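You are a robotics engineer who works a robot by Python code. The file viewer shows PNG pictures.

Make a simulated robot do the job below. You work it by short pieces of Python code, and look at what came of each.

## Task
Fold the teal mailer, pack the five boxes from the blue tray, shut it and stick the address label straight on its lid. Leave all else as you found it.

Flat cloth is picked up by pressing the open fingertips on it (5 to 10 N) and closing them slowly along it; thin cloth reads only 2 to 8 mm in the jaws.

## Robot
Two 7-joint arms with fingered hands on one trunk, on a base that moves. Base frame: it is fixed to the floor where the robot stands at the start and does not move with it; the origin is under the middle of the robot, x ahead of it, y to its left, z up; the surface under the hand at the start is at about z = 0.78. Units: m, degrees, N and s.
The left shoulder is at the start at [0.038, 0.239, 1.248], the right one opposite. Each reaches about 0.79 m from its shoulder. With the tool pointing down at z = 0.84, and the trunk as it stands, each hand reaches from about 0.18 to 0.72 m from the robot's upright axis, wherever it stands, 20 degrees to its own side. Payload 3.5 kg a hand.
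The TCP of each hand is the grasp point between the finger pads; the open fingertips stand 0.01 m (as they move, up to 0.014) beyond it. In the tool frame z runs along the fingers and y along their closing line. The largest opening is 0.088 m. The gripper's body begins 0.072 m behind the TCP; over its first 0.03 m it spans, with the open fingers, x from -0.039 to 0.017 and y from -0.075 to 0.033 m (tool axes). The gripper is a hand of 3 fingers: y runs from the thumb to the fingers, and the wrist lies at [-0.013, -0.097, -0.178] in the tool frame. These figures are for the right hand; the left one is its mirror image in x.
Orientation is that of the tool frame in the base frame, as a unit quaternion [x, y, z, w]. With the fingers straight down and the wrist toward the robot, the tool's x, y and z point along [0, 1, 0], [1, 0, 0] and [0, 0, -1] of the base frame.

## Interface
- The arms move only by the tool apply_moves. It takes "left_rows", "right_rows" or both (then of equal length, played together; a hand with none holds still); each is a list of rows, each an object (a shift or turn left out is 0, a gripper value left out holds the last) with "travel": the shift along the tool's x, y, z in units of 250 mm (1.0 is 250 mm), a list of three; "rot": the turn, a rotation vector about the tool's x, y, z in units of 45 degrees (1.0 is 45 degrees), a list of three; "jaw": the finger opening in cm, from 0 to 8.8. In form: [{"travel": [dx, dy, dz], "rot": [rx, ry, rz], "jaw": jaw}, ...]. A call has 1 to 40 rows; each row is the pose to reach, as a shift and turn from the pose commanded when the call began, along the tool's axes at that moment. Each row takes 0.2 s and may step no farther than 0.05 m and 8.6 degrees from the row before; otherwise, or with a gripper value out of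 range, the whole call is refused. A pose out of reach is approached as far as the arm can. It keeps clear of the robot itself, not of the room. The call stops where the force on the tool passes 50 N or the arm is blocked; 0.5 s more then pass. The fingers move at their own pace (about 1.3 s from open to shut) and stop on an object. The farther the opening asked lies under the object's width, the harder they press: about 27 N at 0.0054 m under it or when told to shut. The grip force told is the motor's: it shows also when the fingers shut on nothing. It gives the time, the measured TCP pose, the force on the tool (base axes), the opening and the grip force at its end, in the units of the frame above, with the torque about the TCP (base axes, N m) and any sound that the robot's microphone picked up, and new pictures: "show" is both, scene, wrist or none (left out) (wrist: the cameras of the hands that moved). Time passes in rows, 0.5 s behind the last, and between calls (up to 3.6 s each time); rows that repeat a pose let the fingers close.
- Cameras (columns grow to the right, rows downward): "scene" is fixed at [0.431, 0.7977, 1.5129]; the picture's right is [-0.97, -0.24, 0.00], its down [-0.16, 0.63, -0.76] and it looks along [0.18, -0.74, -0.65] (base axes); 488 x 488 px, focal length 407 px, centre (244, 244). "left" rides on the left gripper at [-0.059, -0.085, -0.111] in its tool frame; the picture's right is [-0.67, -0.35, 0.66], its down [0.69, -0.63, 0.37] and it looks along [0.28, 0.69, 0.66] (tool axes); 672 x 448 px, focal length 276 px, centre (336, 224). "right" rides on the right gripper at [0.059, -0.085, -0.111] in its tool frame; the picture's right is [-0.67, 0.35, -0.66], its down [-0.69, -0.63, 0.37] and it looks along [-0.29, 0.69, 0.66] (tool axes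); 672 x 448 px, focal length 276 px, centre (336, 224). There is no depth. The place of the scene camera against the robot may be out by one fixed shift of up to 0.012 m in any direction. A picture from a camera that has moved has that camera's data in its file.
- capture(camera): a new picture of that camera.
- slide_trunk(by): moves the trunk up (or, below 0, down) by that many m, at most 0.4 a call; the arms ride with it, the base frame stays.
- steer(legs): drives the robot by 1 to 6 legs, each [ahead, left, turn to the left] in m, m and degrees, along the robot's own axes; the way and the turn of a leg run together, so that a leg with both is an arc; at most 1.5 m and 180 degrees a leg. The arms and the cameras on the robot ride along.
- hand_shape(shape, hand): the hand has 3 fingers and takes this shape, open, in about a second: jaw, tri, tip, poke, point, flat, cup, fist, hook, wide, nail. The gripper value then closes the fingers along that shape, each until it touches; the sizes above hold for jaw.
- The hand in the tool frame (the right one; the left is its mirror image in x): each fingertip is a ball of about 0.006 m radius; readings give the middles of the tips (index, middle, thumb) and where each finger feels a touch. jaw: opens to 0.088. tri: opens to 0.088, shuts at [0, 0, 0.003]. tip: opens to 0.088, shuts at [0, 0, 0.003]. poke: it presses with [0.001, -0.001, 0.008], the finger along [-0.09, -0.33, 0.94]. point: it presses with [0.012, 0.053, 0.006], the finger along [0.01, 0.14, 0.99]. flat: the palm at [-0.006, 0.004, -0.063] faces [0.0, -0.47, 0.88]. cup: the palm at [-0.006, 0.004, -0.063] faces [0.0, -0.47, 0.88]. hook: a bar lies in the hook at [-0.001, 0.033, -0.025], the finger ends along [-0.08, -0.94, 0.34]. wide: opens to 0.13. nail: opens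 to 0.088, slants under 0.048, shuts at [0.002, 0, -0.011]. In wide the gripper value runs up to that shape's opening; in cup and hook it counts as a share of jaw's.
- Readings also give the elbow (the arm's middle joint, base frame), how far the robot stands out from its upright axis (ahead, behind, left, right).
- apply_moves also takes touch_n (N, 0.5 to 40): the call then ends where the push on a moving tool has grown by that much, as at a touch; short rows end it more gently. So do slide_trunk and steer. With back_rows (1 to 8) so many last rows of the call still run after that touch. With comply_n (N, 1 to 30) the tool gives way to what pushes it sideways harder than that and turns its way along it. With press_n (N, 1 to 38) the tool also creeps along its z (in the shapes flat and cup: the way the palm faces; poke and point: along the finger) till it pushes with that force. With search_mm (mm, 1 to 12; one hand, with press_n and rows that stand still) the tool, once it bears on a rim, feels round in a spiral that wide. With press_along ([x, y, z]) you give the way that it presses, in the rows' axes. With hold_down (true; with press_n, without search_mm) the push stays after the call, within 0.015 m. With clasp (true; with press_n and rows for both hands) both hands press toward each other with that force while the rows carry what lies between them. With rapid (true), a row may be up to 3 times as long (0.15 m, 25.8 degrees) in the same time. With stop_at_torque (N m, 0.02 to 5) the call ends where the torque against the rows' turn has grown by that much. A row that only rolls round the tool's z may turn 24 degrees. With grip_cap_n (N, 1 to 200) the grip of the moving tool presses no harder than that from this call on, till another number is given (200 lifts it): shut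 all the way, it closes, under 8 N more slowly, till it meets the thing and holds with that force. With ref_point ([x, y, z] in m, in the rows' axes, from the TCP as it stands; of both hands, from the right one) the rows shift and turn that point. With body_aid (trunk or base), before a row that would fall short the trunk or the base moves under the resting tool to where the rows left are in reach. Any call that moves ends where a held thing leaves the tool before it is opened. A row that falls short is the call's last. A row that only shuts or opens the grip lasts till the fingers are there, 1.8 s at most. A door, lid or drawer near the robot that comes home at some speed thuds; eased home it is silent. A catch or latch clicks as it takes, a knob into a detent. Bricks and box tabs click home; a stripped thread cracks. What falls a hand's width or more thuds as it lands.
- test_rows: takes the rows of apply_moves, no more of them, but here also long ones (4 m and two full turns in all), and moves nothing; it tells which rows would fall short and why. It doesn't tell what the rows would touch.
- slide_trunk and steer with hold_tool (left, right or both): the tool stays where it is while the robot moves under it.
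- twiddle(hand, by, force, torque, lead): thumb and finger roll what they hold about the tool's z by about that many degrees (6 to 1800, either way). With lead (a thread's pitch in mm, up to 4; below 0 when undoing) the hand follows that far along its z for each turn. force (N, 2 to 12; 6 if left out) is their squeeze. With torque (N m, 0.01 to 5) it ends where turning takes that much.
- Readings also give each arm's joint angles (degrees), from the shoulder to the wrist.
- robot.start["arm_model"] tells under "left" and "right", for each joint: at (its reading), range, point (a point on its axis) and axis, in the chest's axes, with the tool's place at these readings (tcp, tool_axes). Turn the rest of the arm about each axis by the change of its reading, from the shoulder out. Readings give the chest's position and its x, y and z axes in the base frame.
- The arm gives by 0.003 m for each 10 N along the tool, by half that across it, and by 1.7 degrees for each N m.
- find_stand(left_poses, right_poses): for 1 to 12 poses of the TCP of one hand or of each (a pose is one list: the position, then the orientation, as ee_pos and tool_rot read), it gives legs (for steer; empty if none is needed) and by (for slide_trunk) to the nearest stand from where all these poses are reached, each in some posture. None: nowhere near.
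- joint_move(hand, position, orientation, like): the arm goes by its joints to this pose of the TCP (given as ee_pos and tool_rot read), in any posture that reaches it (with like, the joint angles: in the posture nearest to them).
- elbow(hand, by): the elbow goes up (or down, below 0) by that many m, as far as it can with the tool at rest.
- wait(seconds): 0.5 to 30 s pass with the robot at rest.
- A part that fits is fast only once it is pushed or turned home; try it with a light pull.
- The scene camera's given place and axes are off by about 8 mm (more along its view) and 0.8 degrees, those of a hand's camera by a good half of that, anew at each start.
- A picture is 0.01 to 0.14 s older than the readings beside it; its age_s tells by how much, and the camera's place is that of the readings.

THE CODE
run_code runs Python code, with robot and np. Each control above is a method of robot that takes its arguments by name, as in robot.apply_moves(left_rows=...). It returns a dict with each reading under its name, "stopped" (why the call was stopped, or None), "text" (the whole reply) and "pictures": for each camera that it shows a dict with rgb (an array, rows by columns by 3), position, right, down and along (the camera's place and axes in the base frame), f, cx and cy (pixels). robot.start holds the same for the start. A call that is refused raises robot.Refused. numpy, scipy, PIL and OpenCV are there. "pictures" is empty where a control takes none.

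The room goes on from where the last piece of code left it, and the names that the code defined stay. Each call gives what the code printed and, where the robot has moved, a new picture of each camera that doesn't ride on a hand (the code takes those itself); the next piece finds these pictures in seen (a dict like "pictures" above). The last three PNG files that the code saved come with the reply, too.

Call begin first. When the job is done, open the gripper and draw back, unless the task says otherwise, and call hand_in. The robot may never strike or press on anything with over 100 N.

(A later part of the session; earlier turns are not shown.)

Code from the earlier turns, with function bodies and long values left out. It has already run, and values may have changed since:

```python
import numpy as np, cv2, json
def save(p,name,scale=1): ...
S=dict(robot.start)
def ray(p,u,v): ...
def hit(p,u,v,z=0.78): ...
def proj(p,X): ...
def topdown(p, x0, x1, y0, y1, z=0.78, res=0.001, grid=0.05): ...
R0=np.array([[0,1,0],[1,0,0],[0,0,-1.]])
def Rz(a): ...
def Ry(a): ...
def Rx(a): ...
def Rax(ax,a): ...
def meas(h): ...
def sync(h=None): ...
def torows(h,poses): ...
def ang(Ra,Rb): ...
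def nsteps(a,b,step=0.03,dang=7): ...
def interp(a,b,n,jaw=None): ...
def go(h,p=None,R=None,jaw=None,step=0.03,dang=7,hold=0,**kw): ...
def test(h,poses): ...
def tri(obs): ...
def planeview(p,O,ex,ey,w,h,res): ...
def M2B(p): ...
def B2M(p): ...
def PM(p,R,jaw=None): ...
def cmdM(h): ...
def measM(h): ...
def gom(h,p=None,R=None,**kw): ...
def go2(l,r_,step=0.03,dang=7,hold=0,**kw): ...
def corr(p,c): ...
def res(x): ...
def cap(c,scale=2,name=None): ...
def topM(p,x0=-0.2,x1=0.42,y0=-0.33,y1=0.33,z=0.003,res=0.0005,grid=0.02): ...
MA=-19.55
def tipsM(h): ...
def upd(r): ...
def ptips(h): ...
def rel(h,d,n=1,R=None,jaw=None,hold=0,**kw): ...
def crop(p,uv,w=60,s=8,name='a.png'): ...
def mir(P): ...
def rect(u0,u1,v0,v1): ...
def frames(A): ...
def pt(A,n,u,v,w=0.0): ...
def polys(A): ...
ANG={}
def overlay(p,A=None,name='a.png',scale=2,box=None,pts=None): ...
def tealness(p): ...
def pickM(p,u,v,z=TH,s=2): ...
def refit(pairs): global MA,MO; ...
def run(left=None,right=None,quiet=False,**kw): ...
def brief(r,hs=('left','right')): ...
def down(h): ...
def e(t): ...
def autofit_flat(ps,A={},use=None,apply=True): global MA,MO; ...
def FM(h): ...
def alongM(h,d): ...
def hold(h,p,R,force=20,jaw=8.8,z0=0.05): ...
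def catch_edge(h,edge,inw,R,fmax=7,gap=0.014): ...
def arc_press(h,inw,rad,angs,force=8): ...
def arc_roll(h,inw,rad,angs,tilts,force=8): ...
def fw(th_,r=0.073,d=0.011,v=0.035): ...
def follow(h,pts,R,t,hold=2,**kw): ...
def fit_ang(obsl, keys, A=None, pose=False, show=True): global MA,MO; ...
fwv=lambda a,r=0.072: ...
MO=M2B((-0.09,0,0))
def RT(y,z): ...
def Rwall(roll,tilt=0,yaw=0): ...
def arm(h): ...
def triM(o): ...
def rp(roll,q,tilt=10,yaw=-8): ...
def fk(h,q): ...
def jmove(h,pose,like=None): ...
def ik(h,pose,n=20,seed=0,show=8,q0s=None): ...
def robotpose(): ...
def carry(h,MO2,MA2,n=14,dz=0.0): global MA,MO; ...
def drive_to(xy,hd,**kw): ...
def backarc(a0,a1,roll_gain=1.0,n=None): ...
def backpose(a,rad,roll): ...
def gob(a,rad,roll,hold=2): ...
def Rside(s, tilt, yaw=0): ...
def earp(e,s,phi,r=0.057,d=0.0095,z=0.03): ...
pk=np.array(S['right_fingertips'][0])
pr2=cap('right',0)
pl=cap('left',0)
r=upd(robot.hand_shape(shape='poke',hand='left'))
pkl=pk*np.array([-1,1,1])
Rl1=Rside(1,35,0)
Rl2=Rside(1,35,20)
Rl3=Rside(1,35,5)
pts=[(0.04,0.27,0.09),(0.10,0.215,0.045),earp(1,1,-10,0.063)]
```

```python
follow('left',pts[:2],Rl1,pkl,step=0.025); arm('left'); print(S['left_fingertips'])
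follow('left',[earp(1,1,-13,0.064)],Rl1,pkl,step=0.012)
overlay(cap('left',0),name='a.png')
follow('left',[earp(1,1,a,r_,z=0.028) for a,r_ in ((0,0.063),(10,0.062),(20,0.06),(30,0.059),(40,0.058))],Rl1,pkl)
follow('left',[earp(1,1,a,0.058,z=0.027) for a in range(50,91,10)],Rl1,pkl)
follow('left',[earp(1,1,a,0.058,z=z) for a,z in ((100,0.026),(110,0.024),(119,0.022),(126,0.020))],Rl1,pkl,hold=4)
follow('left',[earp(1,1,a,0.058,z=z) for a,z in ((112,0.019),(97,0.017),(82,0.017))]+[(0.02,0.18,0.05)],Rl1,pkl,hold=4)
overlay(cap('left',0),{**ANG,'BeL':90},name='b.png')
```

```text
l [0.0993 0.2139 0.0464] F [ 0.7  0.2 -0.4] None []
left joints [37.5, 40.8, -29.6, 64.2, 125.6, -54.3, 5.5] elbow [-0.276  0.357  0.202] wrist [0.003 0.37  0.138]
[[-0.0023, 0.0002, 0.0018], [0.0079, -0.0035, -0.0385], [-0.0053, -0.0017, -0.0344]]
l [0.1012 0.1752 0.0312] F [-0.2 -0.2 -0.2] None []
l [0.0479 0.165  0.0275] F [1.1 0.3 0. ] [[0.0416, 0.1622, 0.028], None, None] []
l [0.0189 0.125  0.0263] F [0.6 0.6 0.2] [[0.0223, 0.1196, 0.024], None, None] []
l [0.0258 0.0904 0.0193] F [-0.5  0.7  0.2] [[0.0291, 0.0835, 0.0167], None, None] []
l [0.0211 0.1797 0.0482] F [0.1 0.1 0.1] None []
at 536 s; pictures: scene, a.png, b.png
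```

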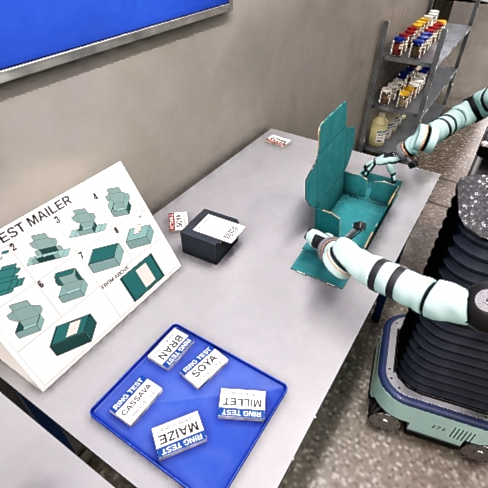

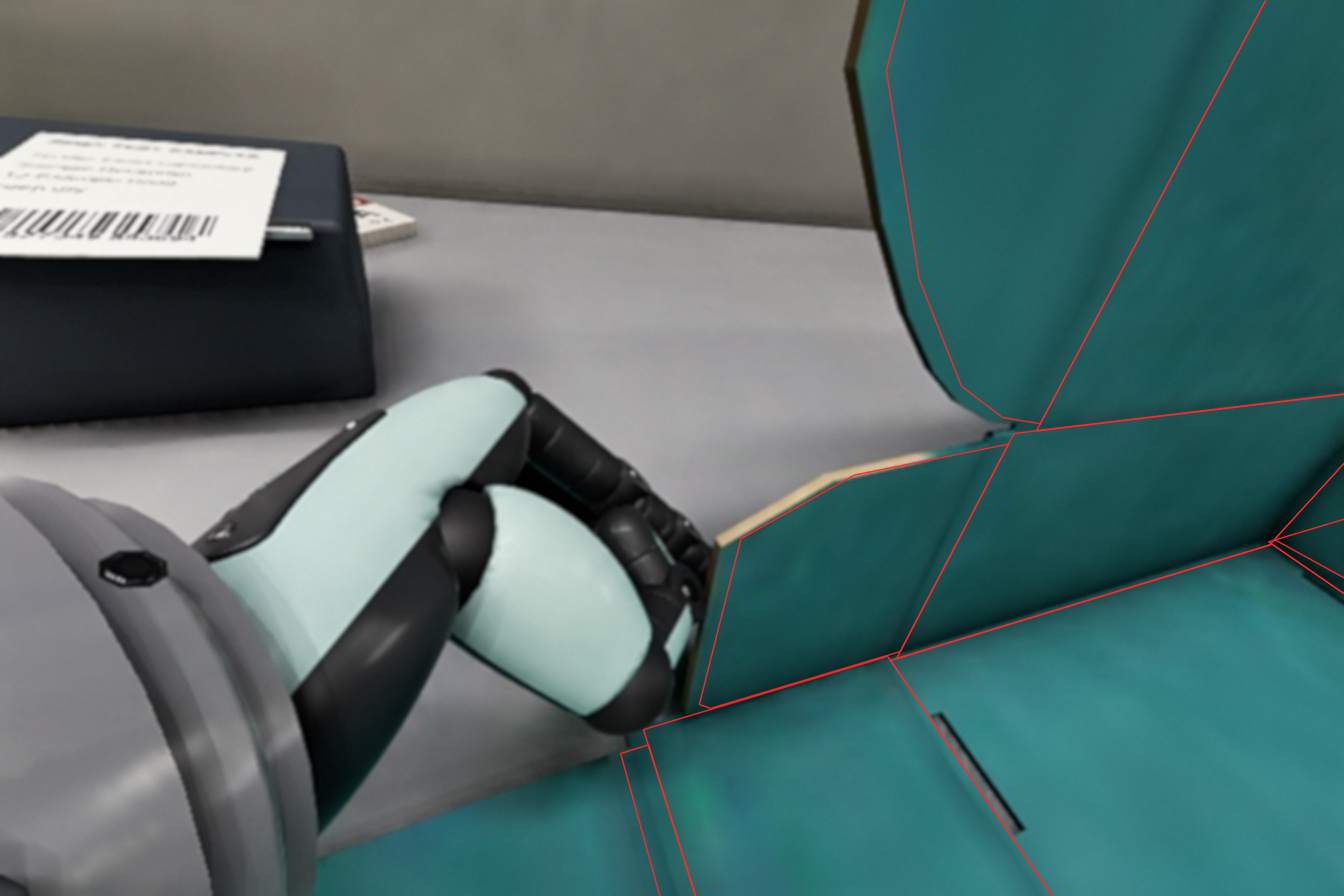

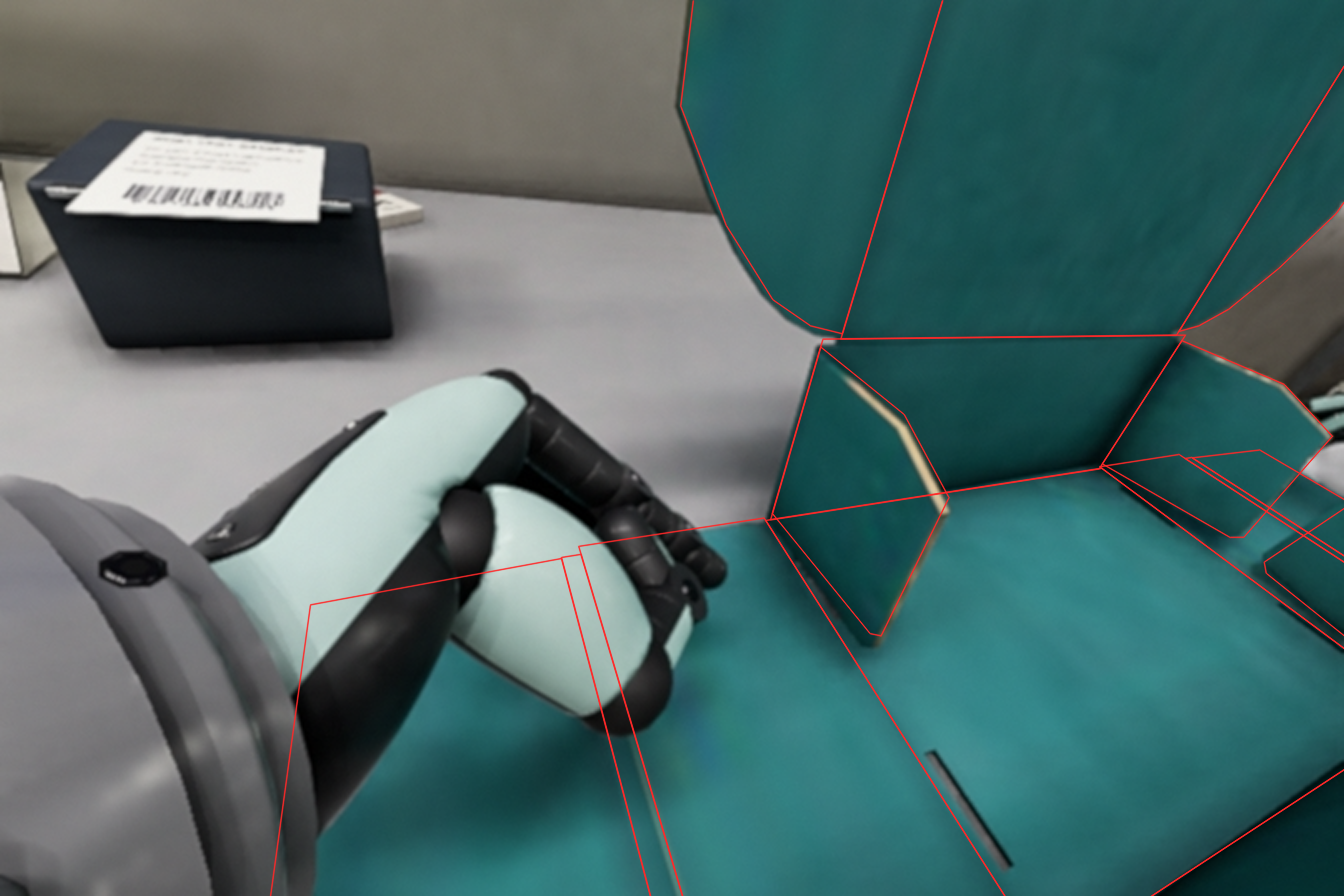

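```python
ANG['BeL']=90
follow('left',[(-0.02,0.24,0.06),(-0.105,0.225,0.04)],Rl2,pkl,step=0.025); arm('left')
follow('left',[earp(-1,1,-14,0.061)],Rl2,pkl,step=0.012)
overlay(cap('left',0),name='a.png')
follow('left',[earp(-1,1,a,0.06,z=0.028) for a in range(0,41,10)],Rl2,pkl)
follow('left',[earp(-1,1,a,0.058,z=0.027) for a in range(50,91,10)],[Rside(1,35,y) for y in (17,14,11,8,5)],pkl)
follow('left',[earp(-1,1,a,0.058,z=z) for a,z in ((100,0.026),(110,0.024),(119,0.022),(126,0.020))],Rl3,pkl,hold=4)
follow('left',[earp(-1,1,a,0.058,z=z) for a,z in ((112,0.019),(97,0.017),(82,0.017))]+[(-0.02,0.19,0.06)],Rl3,pkl,hold=4)
r=gom('left',(-0.03,0.20,0.15),Rz(-55)@Ry(-5)@R0,hold=2); arm('left')
ANG['FeL']=90
overlay(cap('left',0),name='b.png');overlay(cap('right',0),name='c.png')
```

```text
l [-0.1061  0.2244  0.0402] F [-0.4 -0.2 -0.1] None []
left joints [-4.2, 70.0, -31.2, 116.1, 79.3, -2.8, 39.1] elbow [-0.484  0.432  0.272] wrist [-0.25   0.339  0.13 ]
l [-0.1007  0.173   0.0297] F [ 0.2 -0.2  0.2] None []
l [-0.0475  0.1679  0.0288] F [-1.3  0.6  0. ] [[-0.043, 0.1622, 0.0264], None, None] []
l [-0.0197  0.1246  0.0284] F [-0.5  0.8 -0.1] [[-0.0206, 0.1178, 0.0268], None, None] []
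l [-0.0258  0.0903  0.0205] F [0.4 0.7 0.4] [[-0.0324, 0.0875, 0.022], None, None] []
l [-0.0215  0.1898  0.0598] F [-0.   0.1  0.2] None []
t=559.5 | L pM=[-0.0302, 0.2004, 0.1493] FM=[0.1, 0.3, 0.1] w=0.0000 g=0.0 right_still pressing with: 24
left joints [37.2, 68.5, -33.0, 115.6, 107.4, -65.1, -6.6] elbow [-0.333  0.439  0.305] wrist [-0.085  0.3    0.318]
at 561 s; pictures: scene, a.png, b.png, c.png
```

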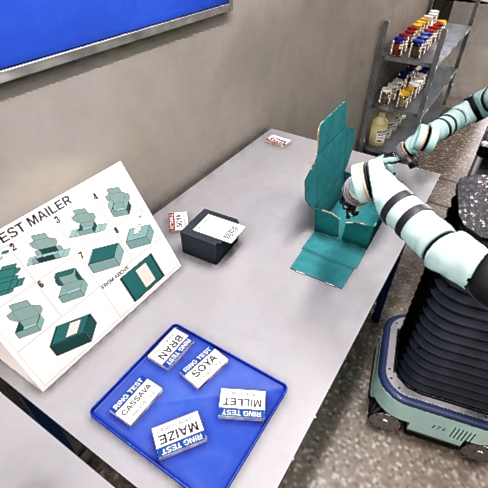

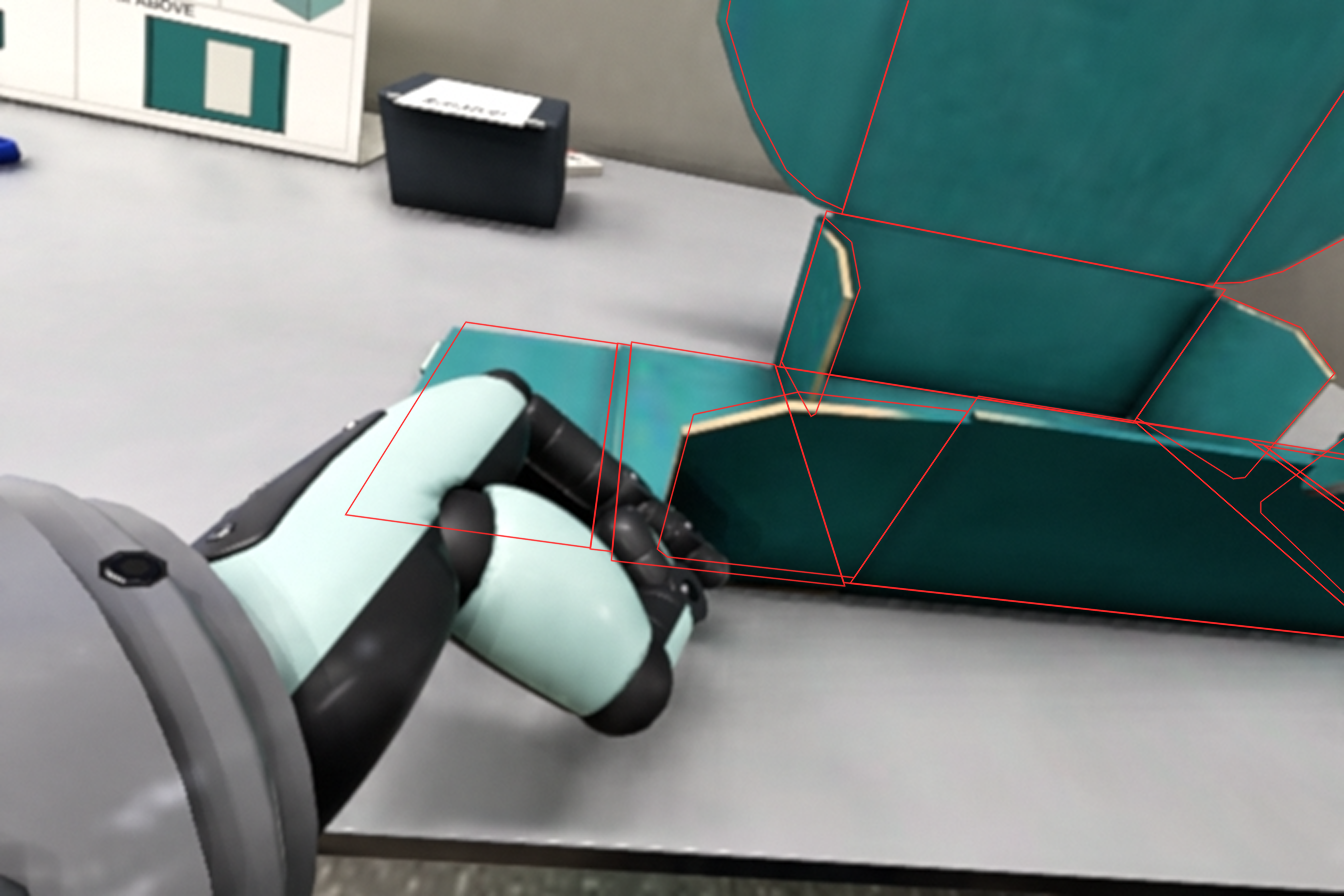

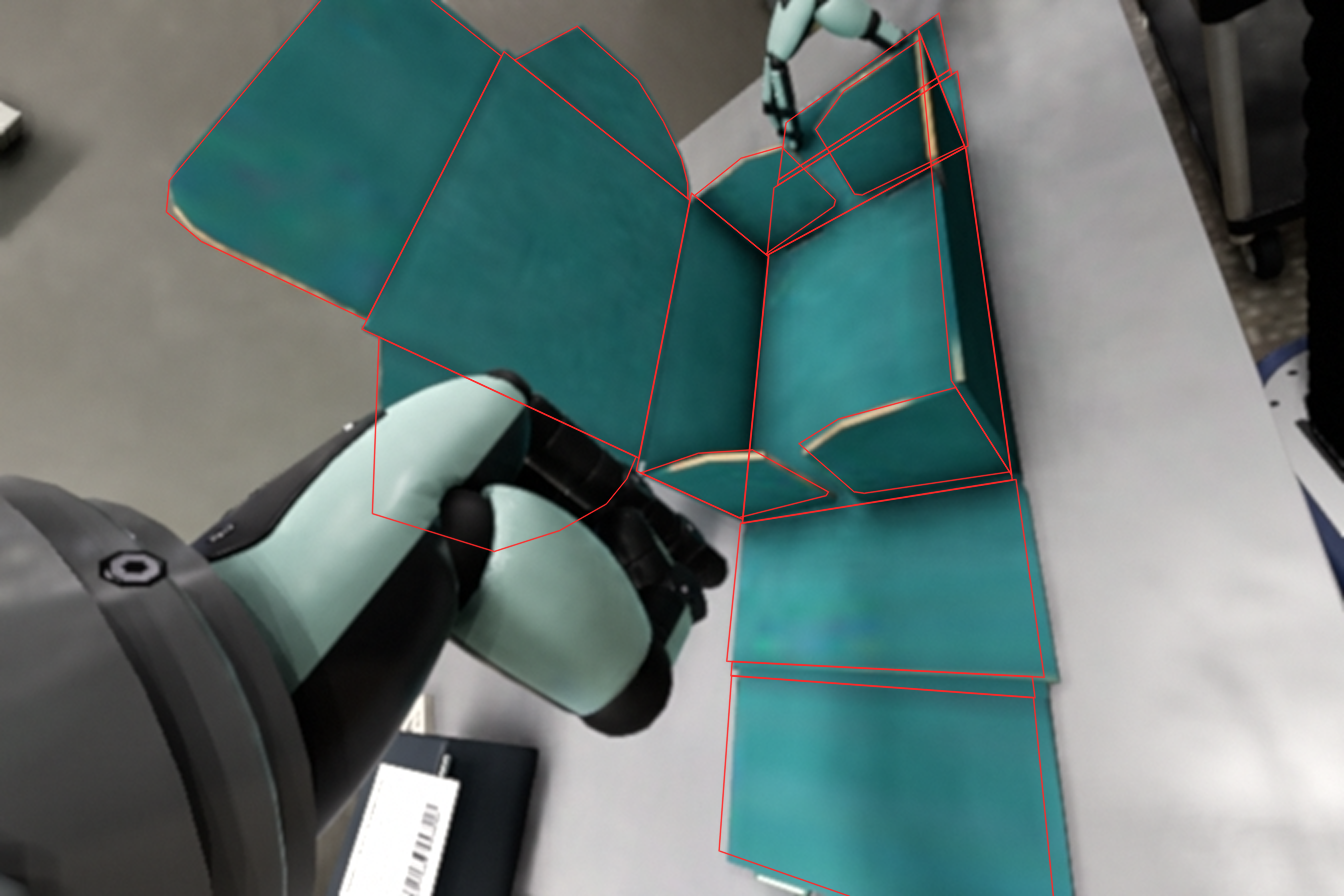

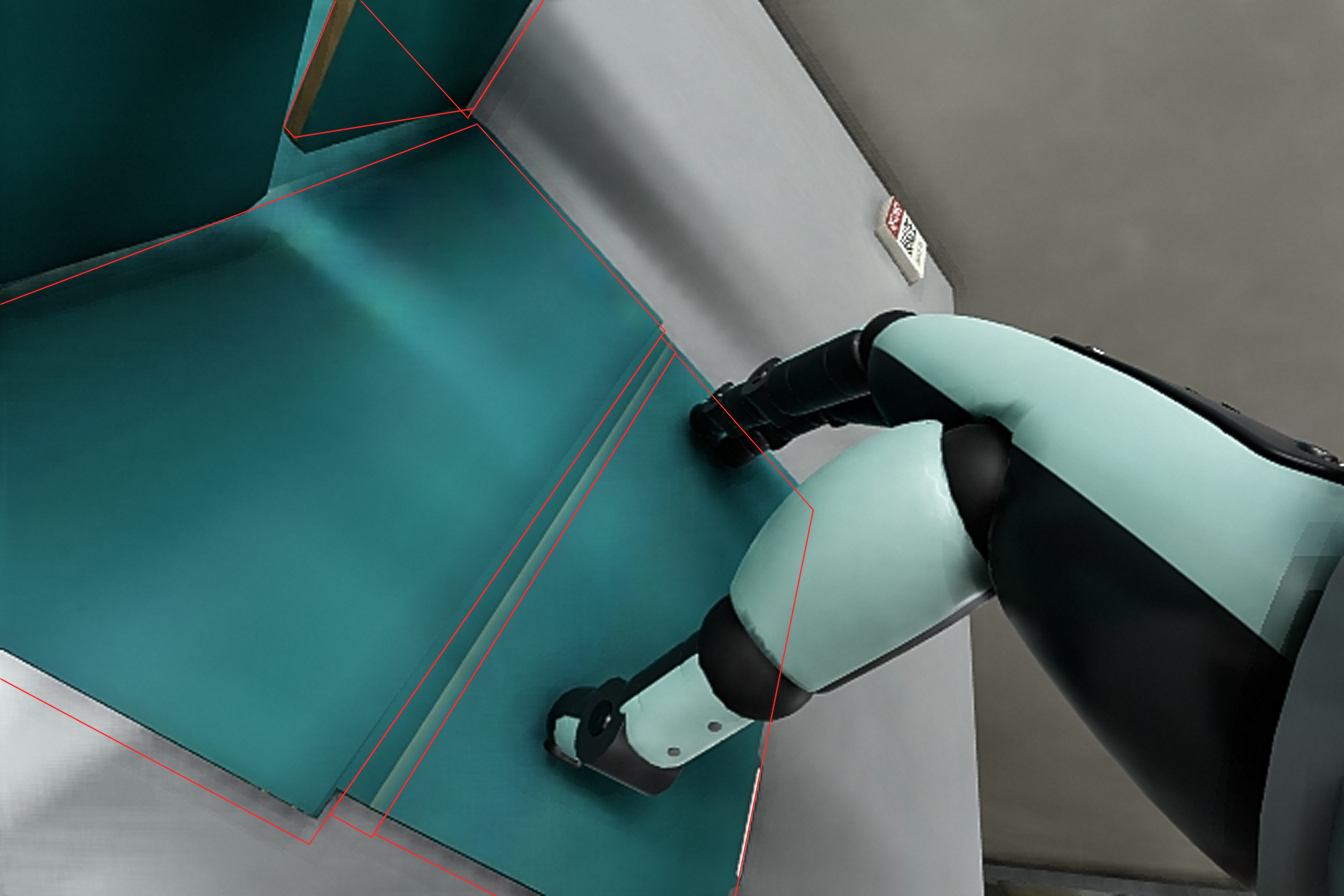

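```python
r=rel('right',(0,0,0.02),n=2,quiet=True); r=rel('right',(0,0,0.11),n=4,hold=1,quiet=True)
RHr=Rz(90)@R0
test('right',[PM((-0.01,-0.15,0.15),Rz(60)@R0),PM((0.0,-0.035,0.13),RHr),PM((0.0,-0.035,0.01),RHr)])
r=gom('right',(-0.02,-0.19,0.15),Rz(55)@R0,hold=2); arm('right')
r=upd(robot.hand_shape(shape='nail',hand='left'))
r=gom('left',jaw=4.0,hold=3); print(S['left_fingertips'])
pl,pr=cap('left',0),cap('right',0)
autofit_flat([pl,pr],A={},use=['IL','IR'])
overlay(pl,name='a.png');overlay(pr,name='b.png')
```

```text
!! off target right [ 0.0015 -0.0017 -0.0111] 2.5
every row is in reach
right fingertips at the last pose, as now bent (base frame): [[0.328, -0.224, 0.789], [0.343, -0.228, 0.788], [0.302, -0.319, 0.79]]
t=567.8 | R pM=[-0.0199, -0.1908, 0.1498] FM=[-0.4, -0.1, -0.1] w=0.0857 g=0.0 
right joints [29.5, 69.1, -29.6, 139.3, 80.0, -76.9, 45.5] elbow [-0.157 -0.548  0.29 ] wrist [-0.065 -0.278  0.328]
t=571.3 | L pM=[-0.0307, 0.1986, 0.1505] FM=[-0.1, 0.1, -0.0] w=0.0413 g=0.1 
[[-0.0012, 0.0256, -0.0101], [0.0079, -0.0035, -0.0385], [-0.0014, -0.0265, -0.0122]]
fit [-0.0019  0.0019] 0.64 n 57 mad 0.0009
at 571 s; pictures: scene, a.png, b.png
```

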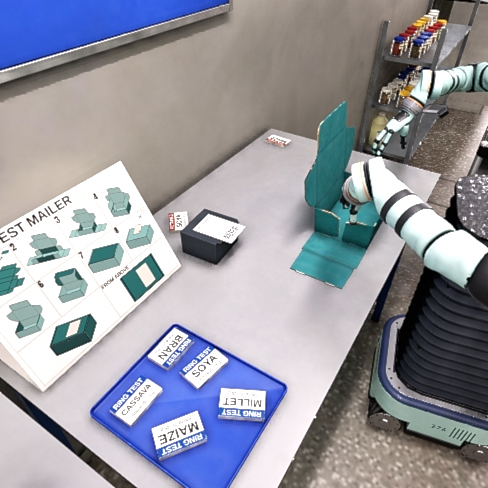

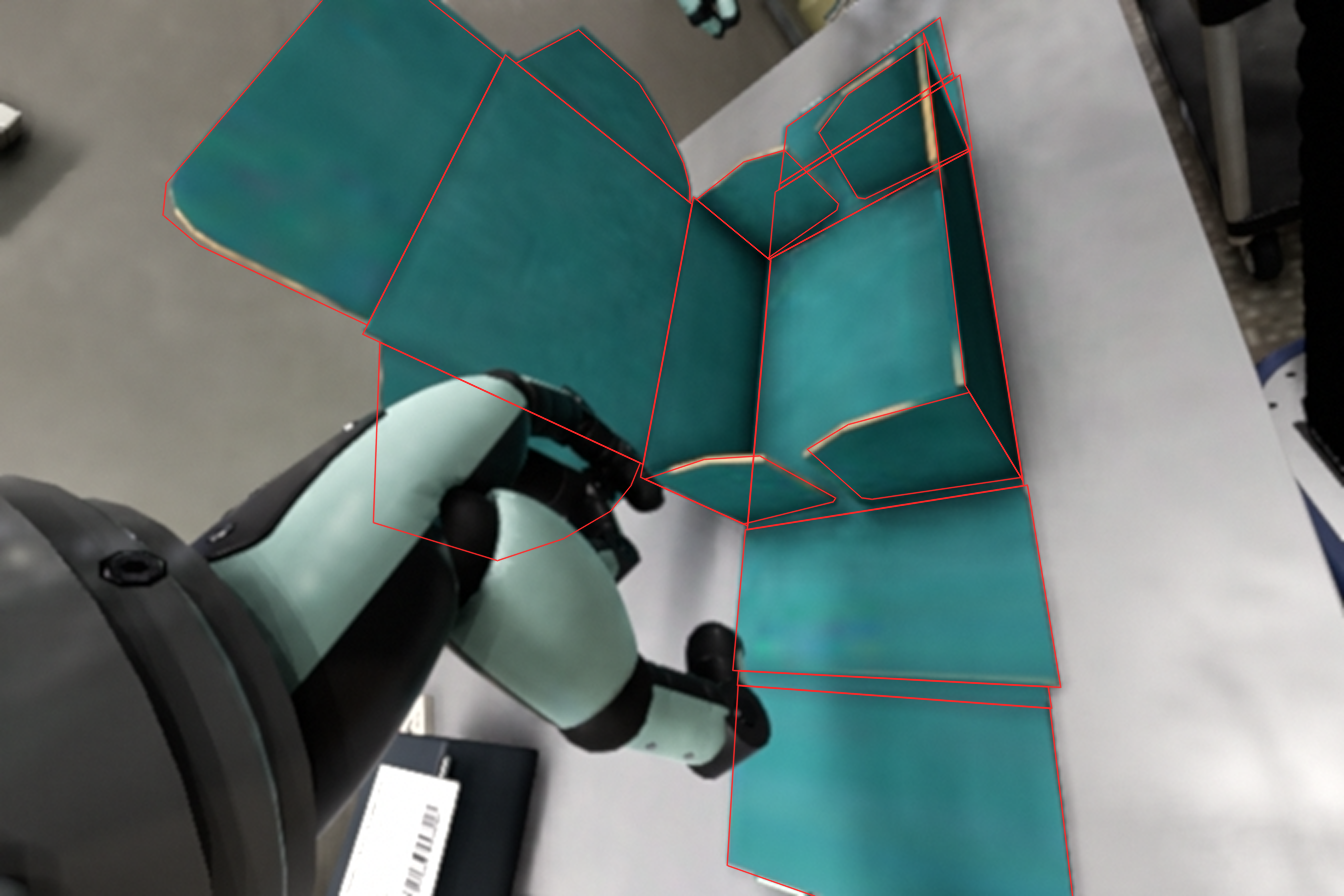

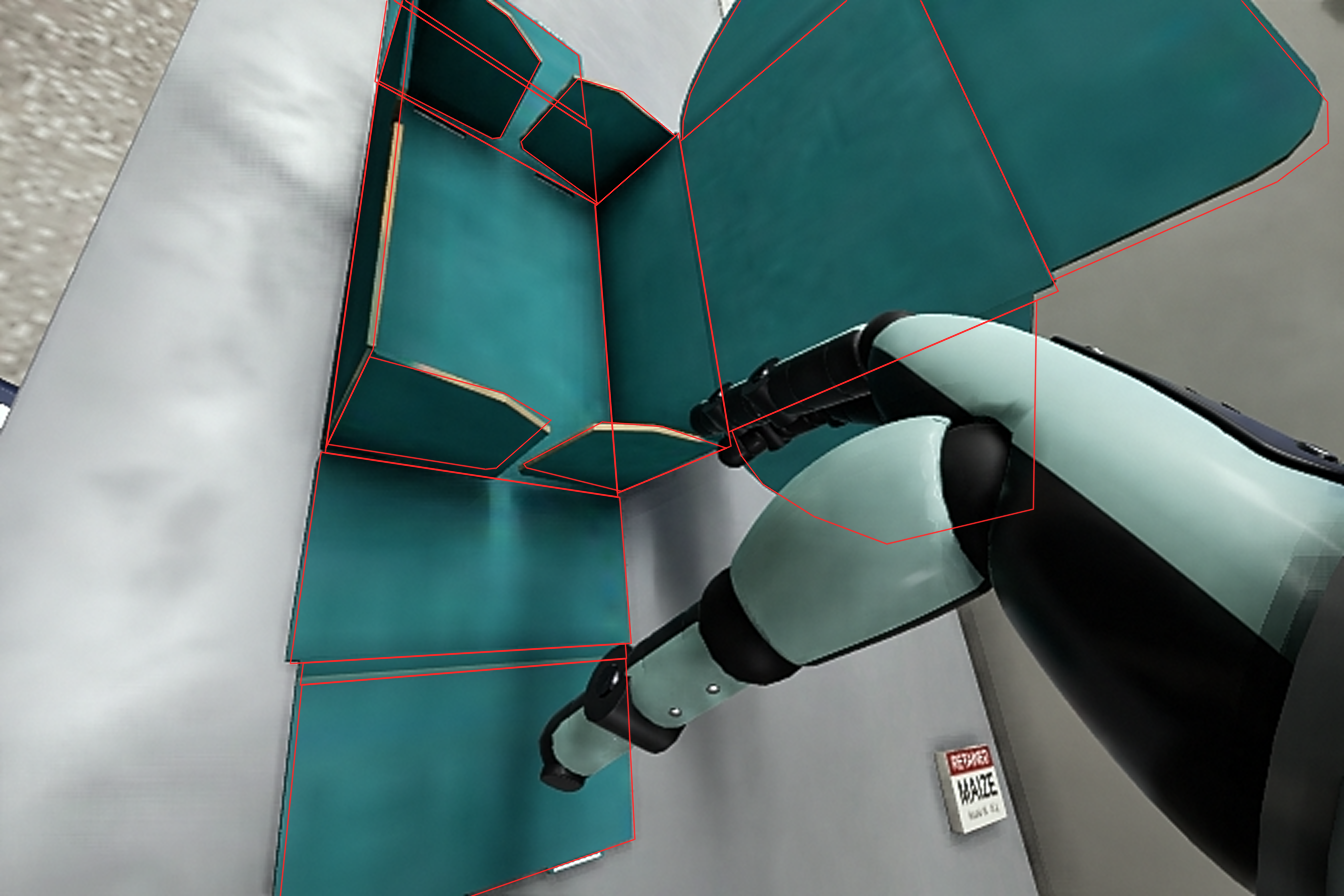

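```python
print(MO,MA,MO[:2]@np.array([0.948,-0.317])-0.243)
r=go2(((-0.06,0.22,0.17),Rz(-55)@R0),((-0.06,-0.20,0.17),Rz(55)@R0),quiet=True)
drive_to(M2B((-0.41,0.04,0))[:2],MA)
th=np.array(S['left_fingertips'][2])
def Rth(s,tilt): return Rz(-90*s)@Ry(-tilt)@R0
test('left',[PM(np.array(q)-Rth(1,a)@th,Rth(1,a)) for q,a in (((0,0.30,0.08),17),((0,0.303,0.006),17),((0,0.29,0.03),40),((0,0.24,0.09),40),((0,0.12,0.15),20))])
test('right',[PM((-0.01,-0.15,0.15),Rz(60)@R0),PM((0.0,-0.035,0.13),RHr),PM((0.0,-0.035,0.01),RHr)])
```

```text
[ 0.32841997 -0.23632141  0.7805    ] -18.025190277658716 0.14325601777934682
  !! off target right [ 0.0183 -0.002  -0.0084] 0.1
t=574.4 | L pM=[0.0038, 0.2707, 0.1702] FM=[-0.0, -0.3, 0.1] w=0.0413 g=0.1 | R pM=[-0.0626, -0.1447, 0.1617] FM=[0.2, -0.5, -0.8] w=0.0857 g=0.0 
[-0.0483, -0.067, -18.4] [-0.411  0.044  0.   ]
every row is in reach
left fingertips at the last pose, as now bent (base frame): [[0.349, -0.171, 0.947], [0.369, -0.138, 0.964], [0.365, -0.123, 0.931]]
every row is in reach
right fingertips at the last pose, as now bent (base frame): [[0.327, -0.221, 0.789], [0.342, -0.225, 0.788], [0.302, -0.317, 0.79]]
at 574 s; pictures: scene
```

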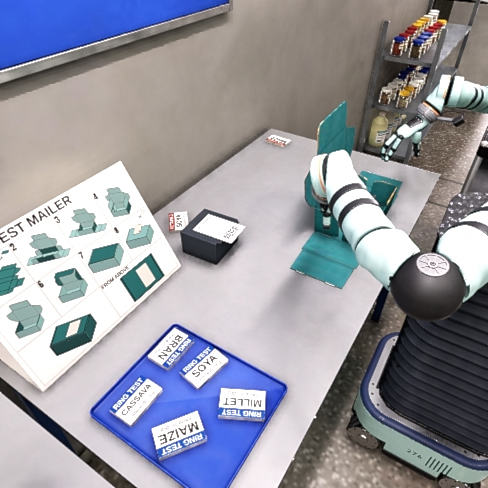

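```python
r=gom('right',(0.0,-0.03,0.135),RHr,jaw=7.5,hold=1); arm('right')
hold('right',(0.0,-0.028),RHr,force=26,jaw=7.5,z0=0.06)
r=gom('left',np.array((0,0.30,0.08))-Rth(1,17)@th,Rth(1,17)); arm('left')
overlay(cap('right',0),name='b.png')
ok=catch_edge('left',(0.0,0.288),(0,-1),Rth(1,17),fmax=9)
if ok: ok=arc_roll('left',(0,-1),0.083,[0,3,7,12,20,30,42,55],[4,8,8,3,0,0,0],force=12)
overlay(cap('left',0),{**ANG,'TL':27,'IL':27},name='a.png')
```

```text
t=577.2 | R pM=[0.0004, -0.03, 0.137] FM=[-0.2, 0.3, 0.0] w=0.0751 g=0.0 
right joints [46.6, 41.3, -37.4, 112.6, 106.1, -91.9, -1.2] elbow [-0.147 -0.354  0.231] wrist [ 0.013 -0.128  0.315]
t=580.9 STOP: stopped in row 6 (right hand): the force on the tool changed by as much as was asked; the commanded pose now lies on the row's line, as far along as t | R pM=[-0.0005, -0.0279, 0.0136] FM=[-0.2, -0.3, 1.6] w=0.0750 g=0.1 
t=583.0 | R pM=[-0.0004, -0.0259, 0.0119] FM=[-0.0, -1.1, 22.6] w=0.0758 g=0.1 right_still pressing with: 26
right tips [[-0.0055, 0.0176, 0.0097], [0.0083, 0.0166, 0.0088], [-0.0001, -0.0699, 0.0076]] touch [None, [0.0063, 0.0182, 0.0029], [-0.002, -0.0746, 0.0025]]
t=585.0 | L pM=[0.0029, 0.2687, 0.0772] FM=[-0.2, 0.3, 0.2] w=0.0413 g=0.2 right_still pressing with: 26
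left joints [25.0, 60.7, -27.3, 98.5, 135.8, -77.7, -53.4] elbow [-0.248  0.527  0.247] wrist [0.017 0.414 0.218]
left tips [[0.001, 0.2519, 0.0191], [0.0098, 0.2879, 0.0382], [0.0015, 0.302, 0.0062]] touch [None, None, [0.0051, 0.3029, -0.0003]]
[-0.      0.3     0.0052] [-0.1  0.5  2.6]
[0.0011 0.2986 0.0078] [0.5 0.5 2.5]
[0.0005 0.2957 0.0058] [0.5 0.7 2.5]
[-0.0008  0.2959  0.0062] [-0.2  2.   1.8]
[0.0008 0.2945 0.0077] [0.7 6.1 1.5]
[-0.0009  0.2925  0.0054] [ 1.9 11.6  1.9]
3 [-0.0023  0.2922  0.0112] [ 0.8 12.7 -0.2] [None, None, [-0.0002, 0.2861, 0.0051]]
7 [-0.0012  0.2934  0.0166] [ 0.  12.8  1.8] [None, None, [0.0001, 0.2862, 0.0116]]
12 [-0.0011  0.2929  0.0231] [-0.  11.8  1.9] [None, None, [0.0009, 0.2851, 0.0181]]
20 [-0.0011  0.2897  0.0342] [-0.4 11.8  3.6] [None, None, [0.0014, 0.2814, 0.0301]]
30 [-0.0004  0.2818  0.0482] [-3.5  9.5  4.4] [None, None, [0.0019, 0.2737, 0.0457]]
42 [-2.000e-04  2.691e-01  6.290e-02] [-2.8  8.7  6.4] [None, None, [0.0036, 0.2615, 0.0595]]
55 [0.0007 0.2558 0.0739] [-1.4  7.1  7.7] [None, None, [0.0038, 0.2492, 0.0711]]
at 607 s; pictures: scene, b.png, a.png
```

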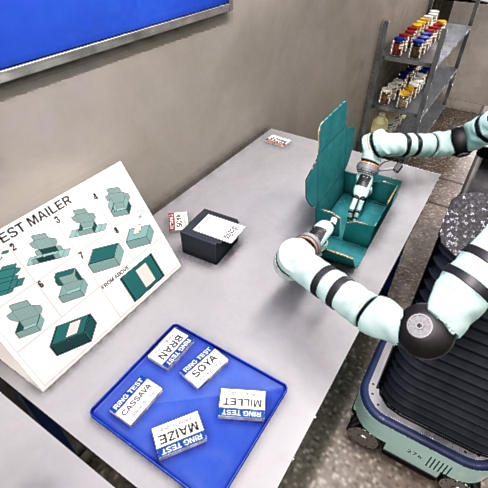

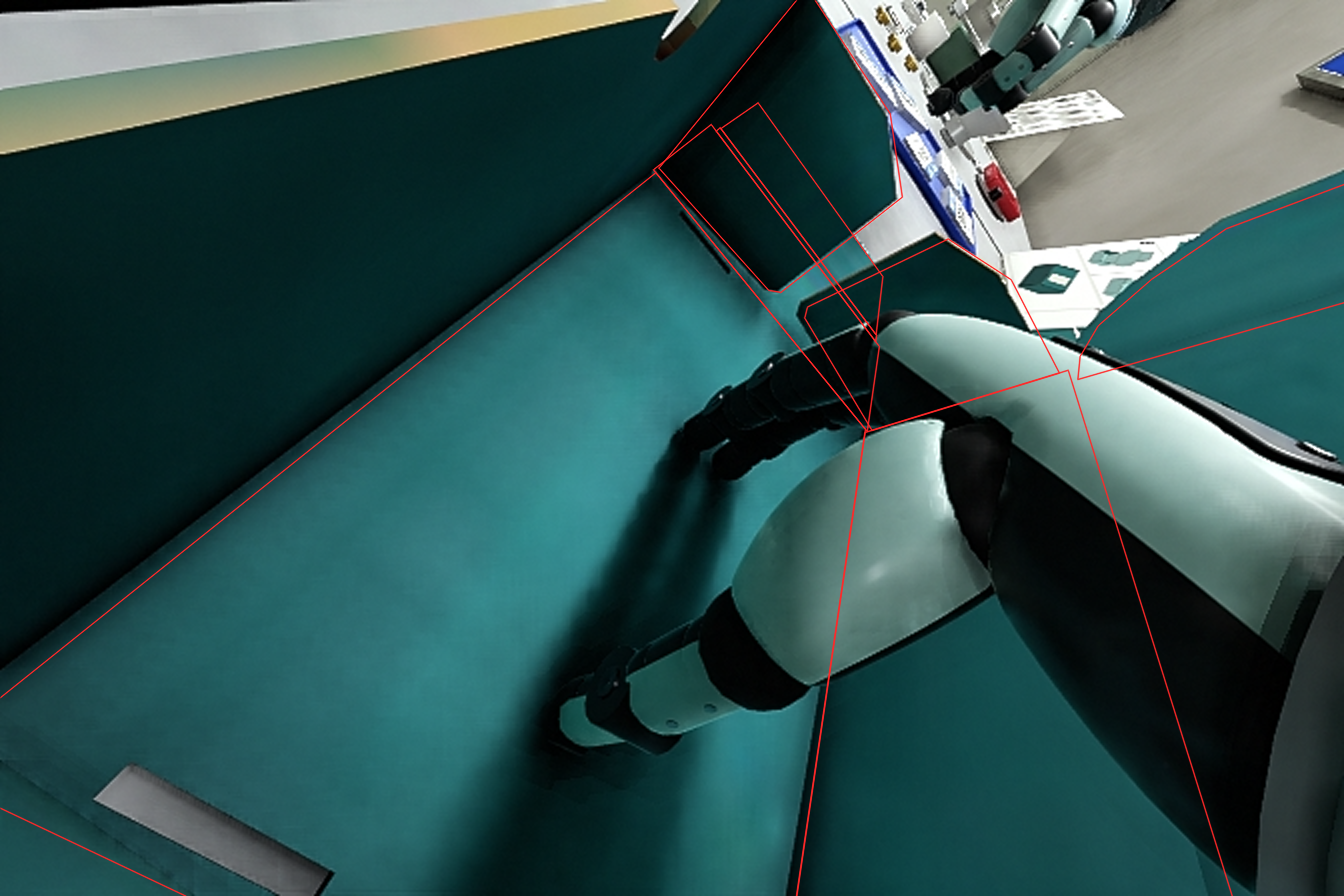

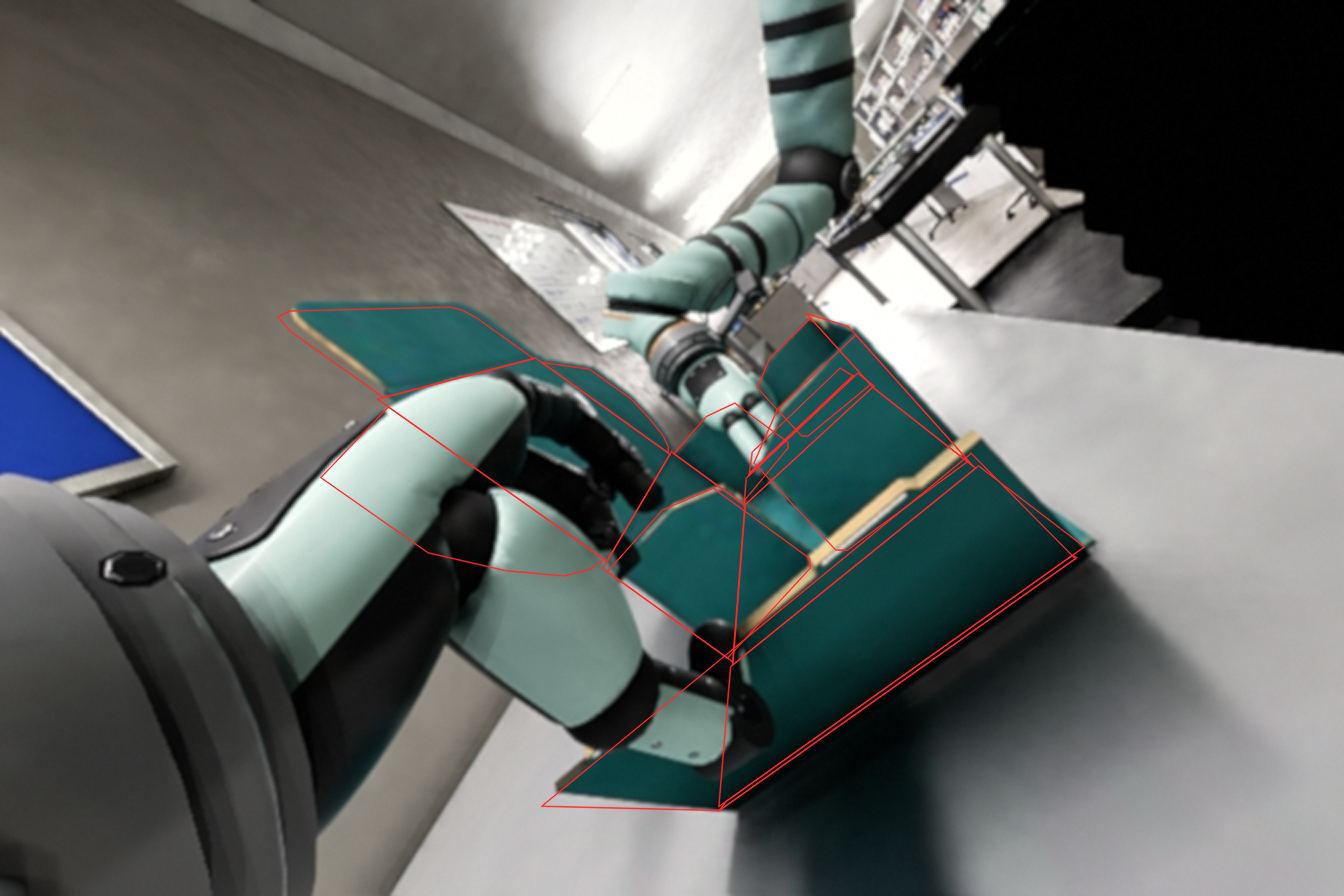

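```python
arc_roll('left',(0,-1),0.083,[57,70,83],[0,0],force=9)
def sidep(s,al,be,r2=0.068,d=0.010,u=0.0):
    n='L' if s>0 else 'R'
    return pt({'S'+n:al,'T'+n:be/2,'I'+n:be/2},'I'+n,u,s*(0.208+r2),-d)
Rc=cmdM('left')[1]
follow('left',[sidep(1,2,88,0.078),sidep(1,5,90,0.070)],Rc,th,step=0.004)
overlay(cap('left',0),{**ANG,'SL':5,'TL':45,'IL':45},name='a.png')
follow('left',[sidep(1,10,95),sidep(1,15,100),sidep(1,22,100),sidep(1,30,100)],[Rth(1,a) for a in (38,35,32,30)],th)
overlay(cap('left',0),{**ANG,'SL':30,'TL':50,'IL':50},name='b.png');overlay(cap('right',0),{**ANG,'SL':30,'TL':50,'IL':50},name='c.png')
```

```text
70 [0.0013 0.2364 0.0849] [-0.9  3.8  7.8] [None, None, [0.0051, 0.231, 0.081]]
83 [0.001  0.2177 0.0866] [2.3 2.4 8.7] [None, None, [0.0034, 0.2126, 0.0831]]
l [-0.0017  0.2069  0.084 ] F [-0.2  0.9  0.2] [None, None, [-0.0025, 0.1992, 0.0822]] []
l [-0.0006  0.1526  0.1081] F [-0.   0.  -0.2] None []
at 615 s; pictures: scene, a.png, b.png, c.png
```

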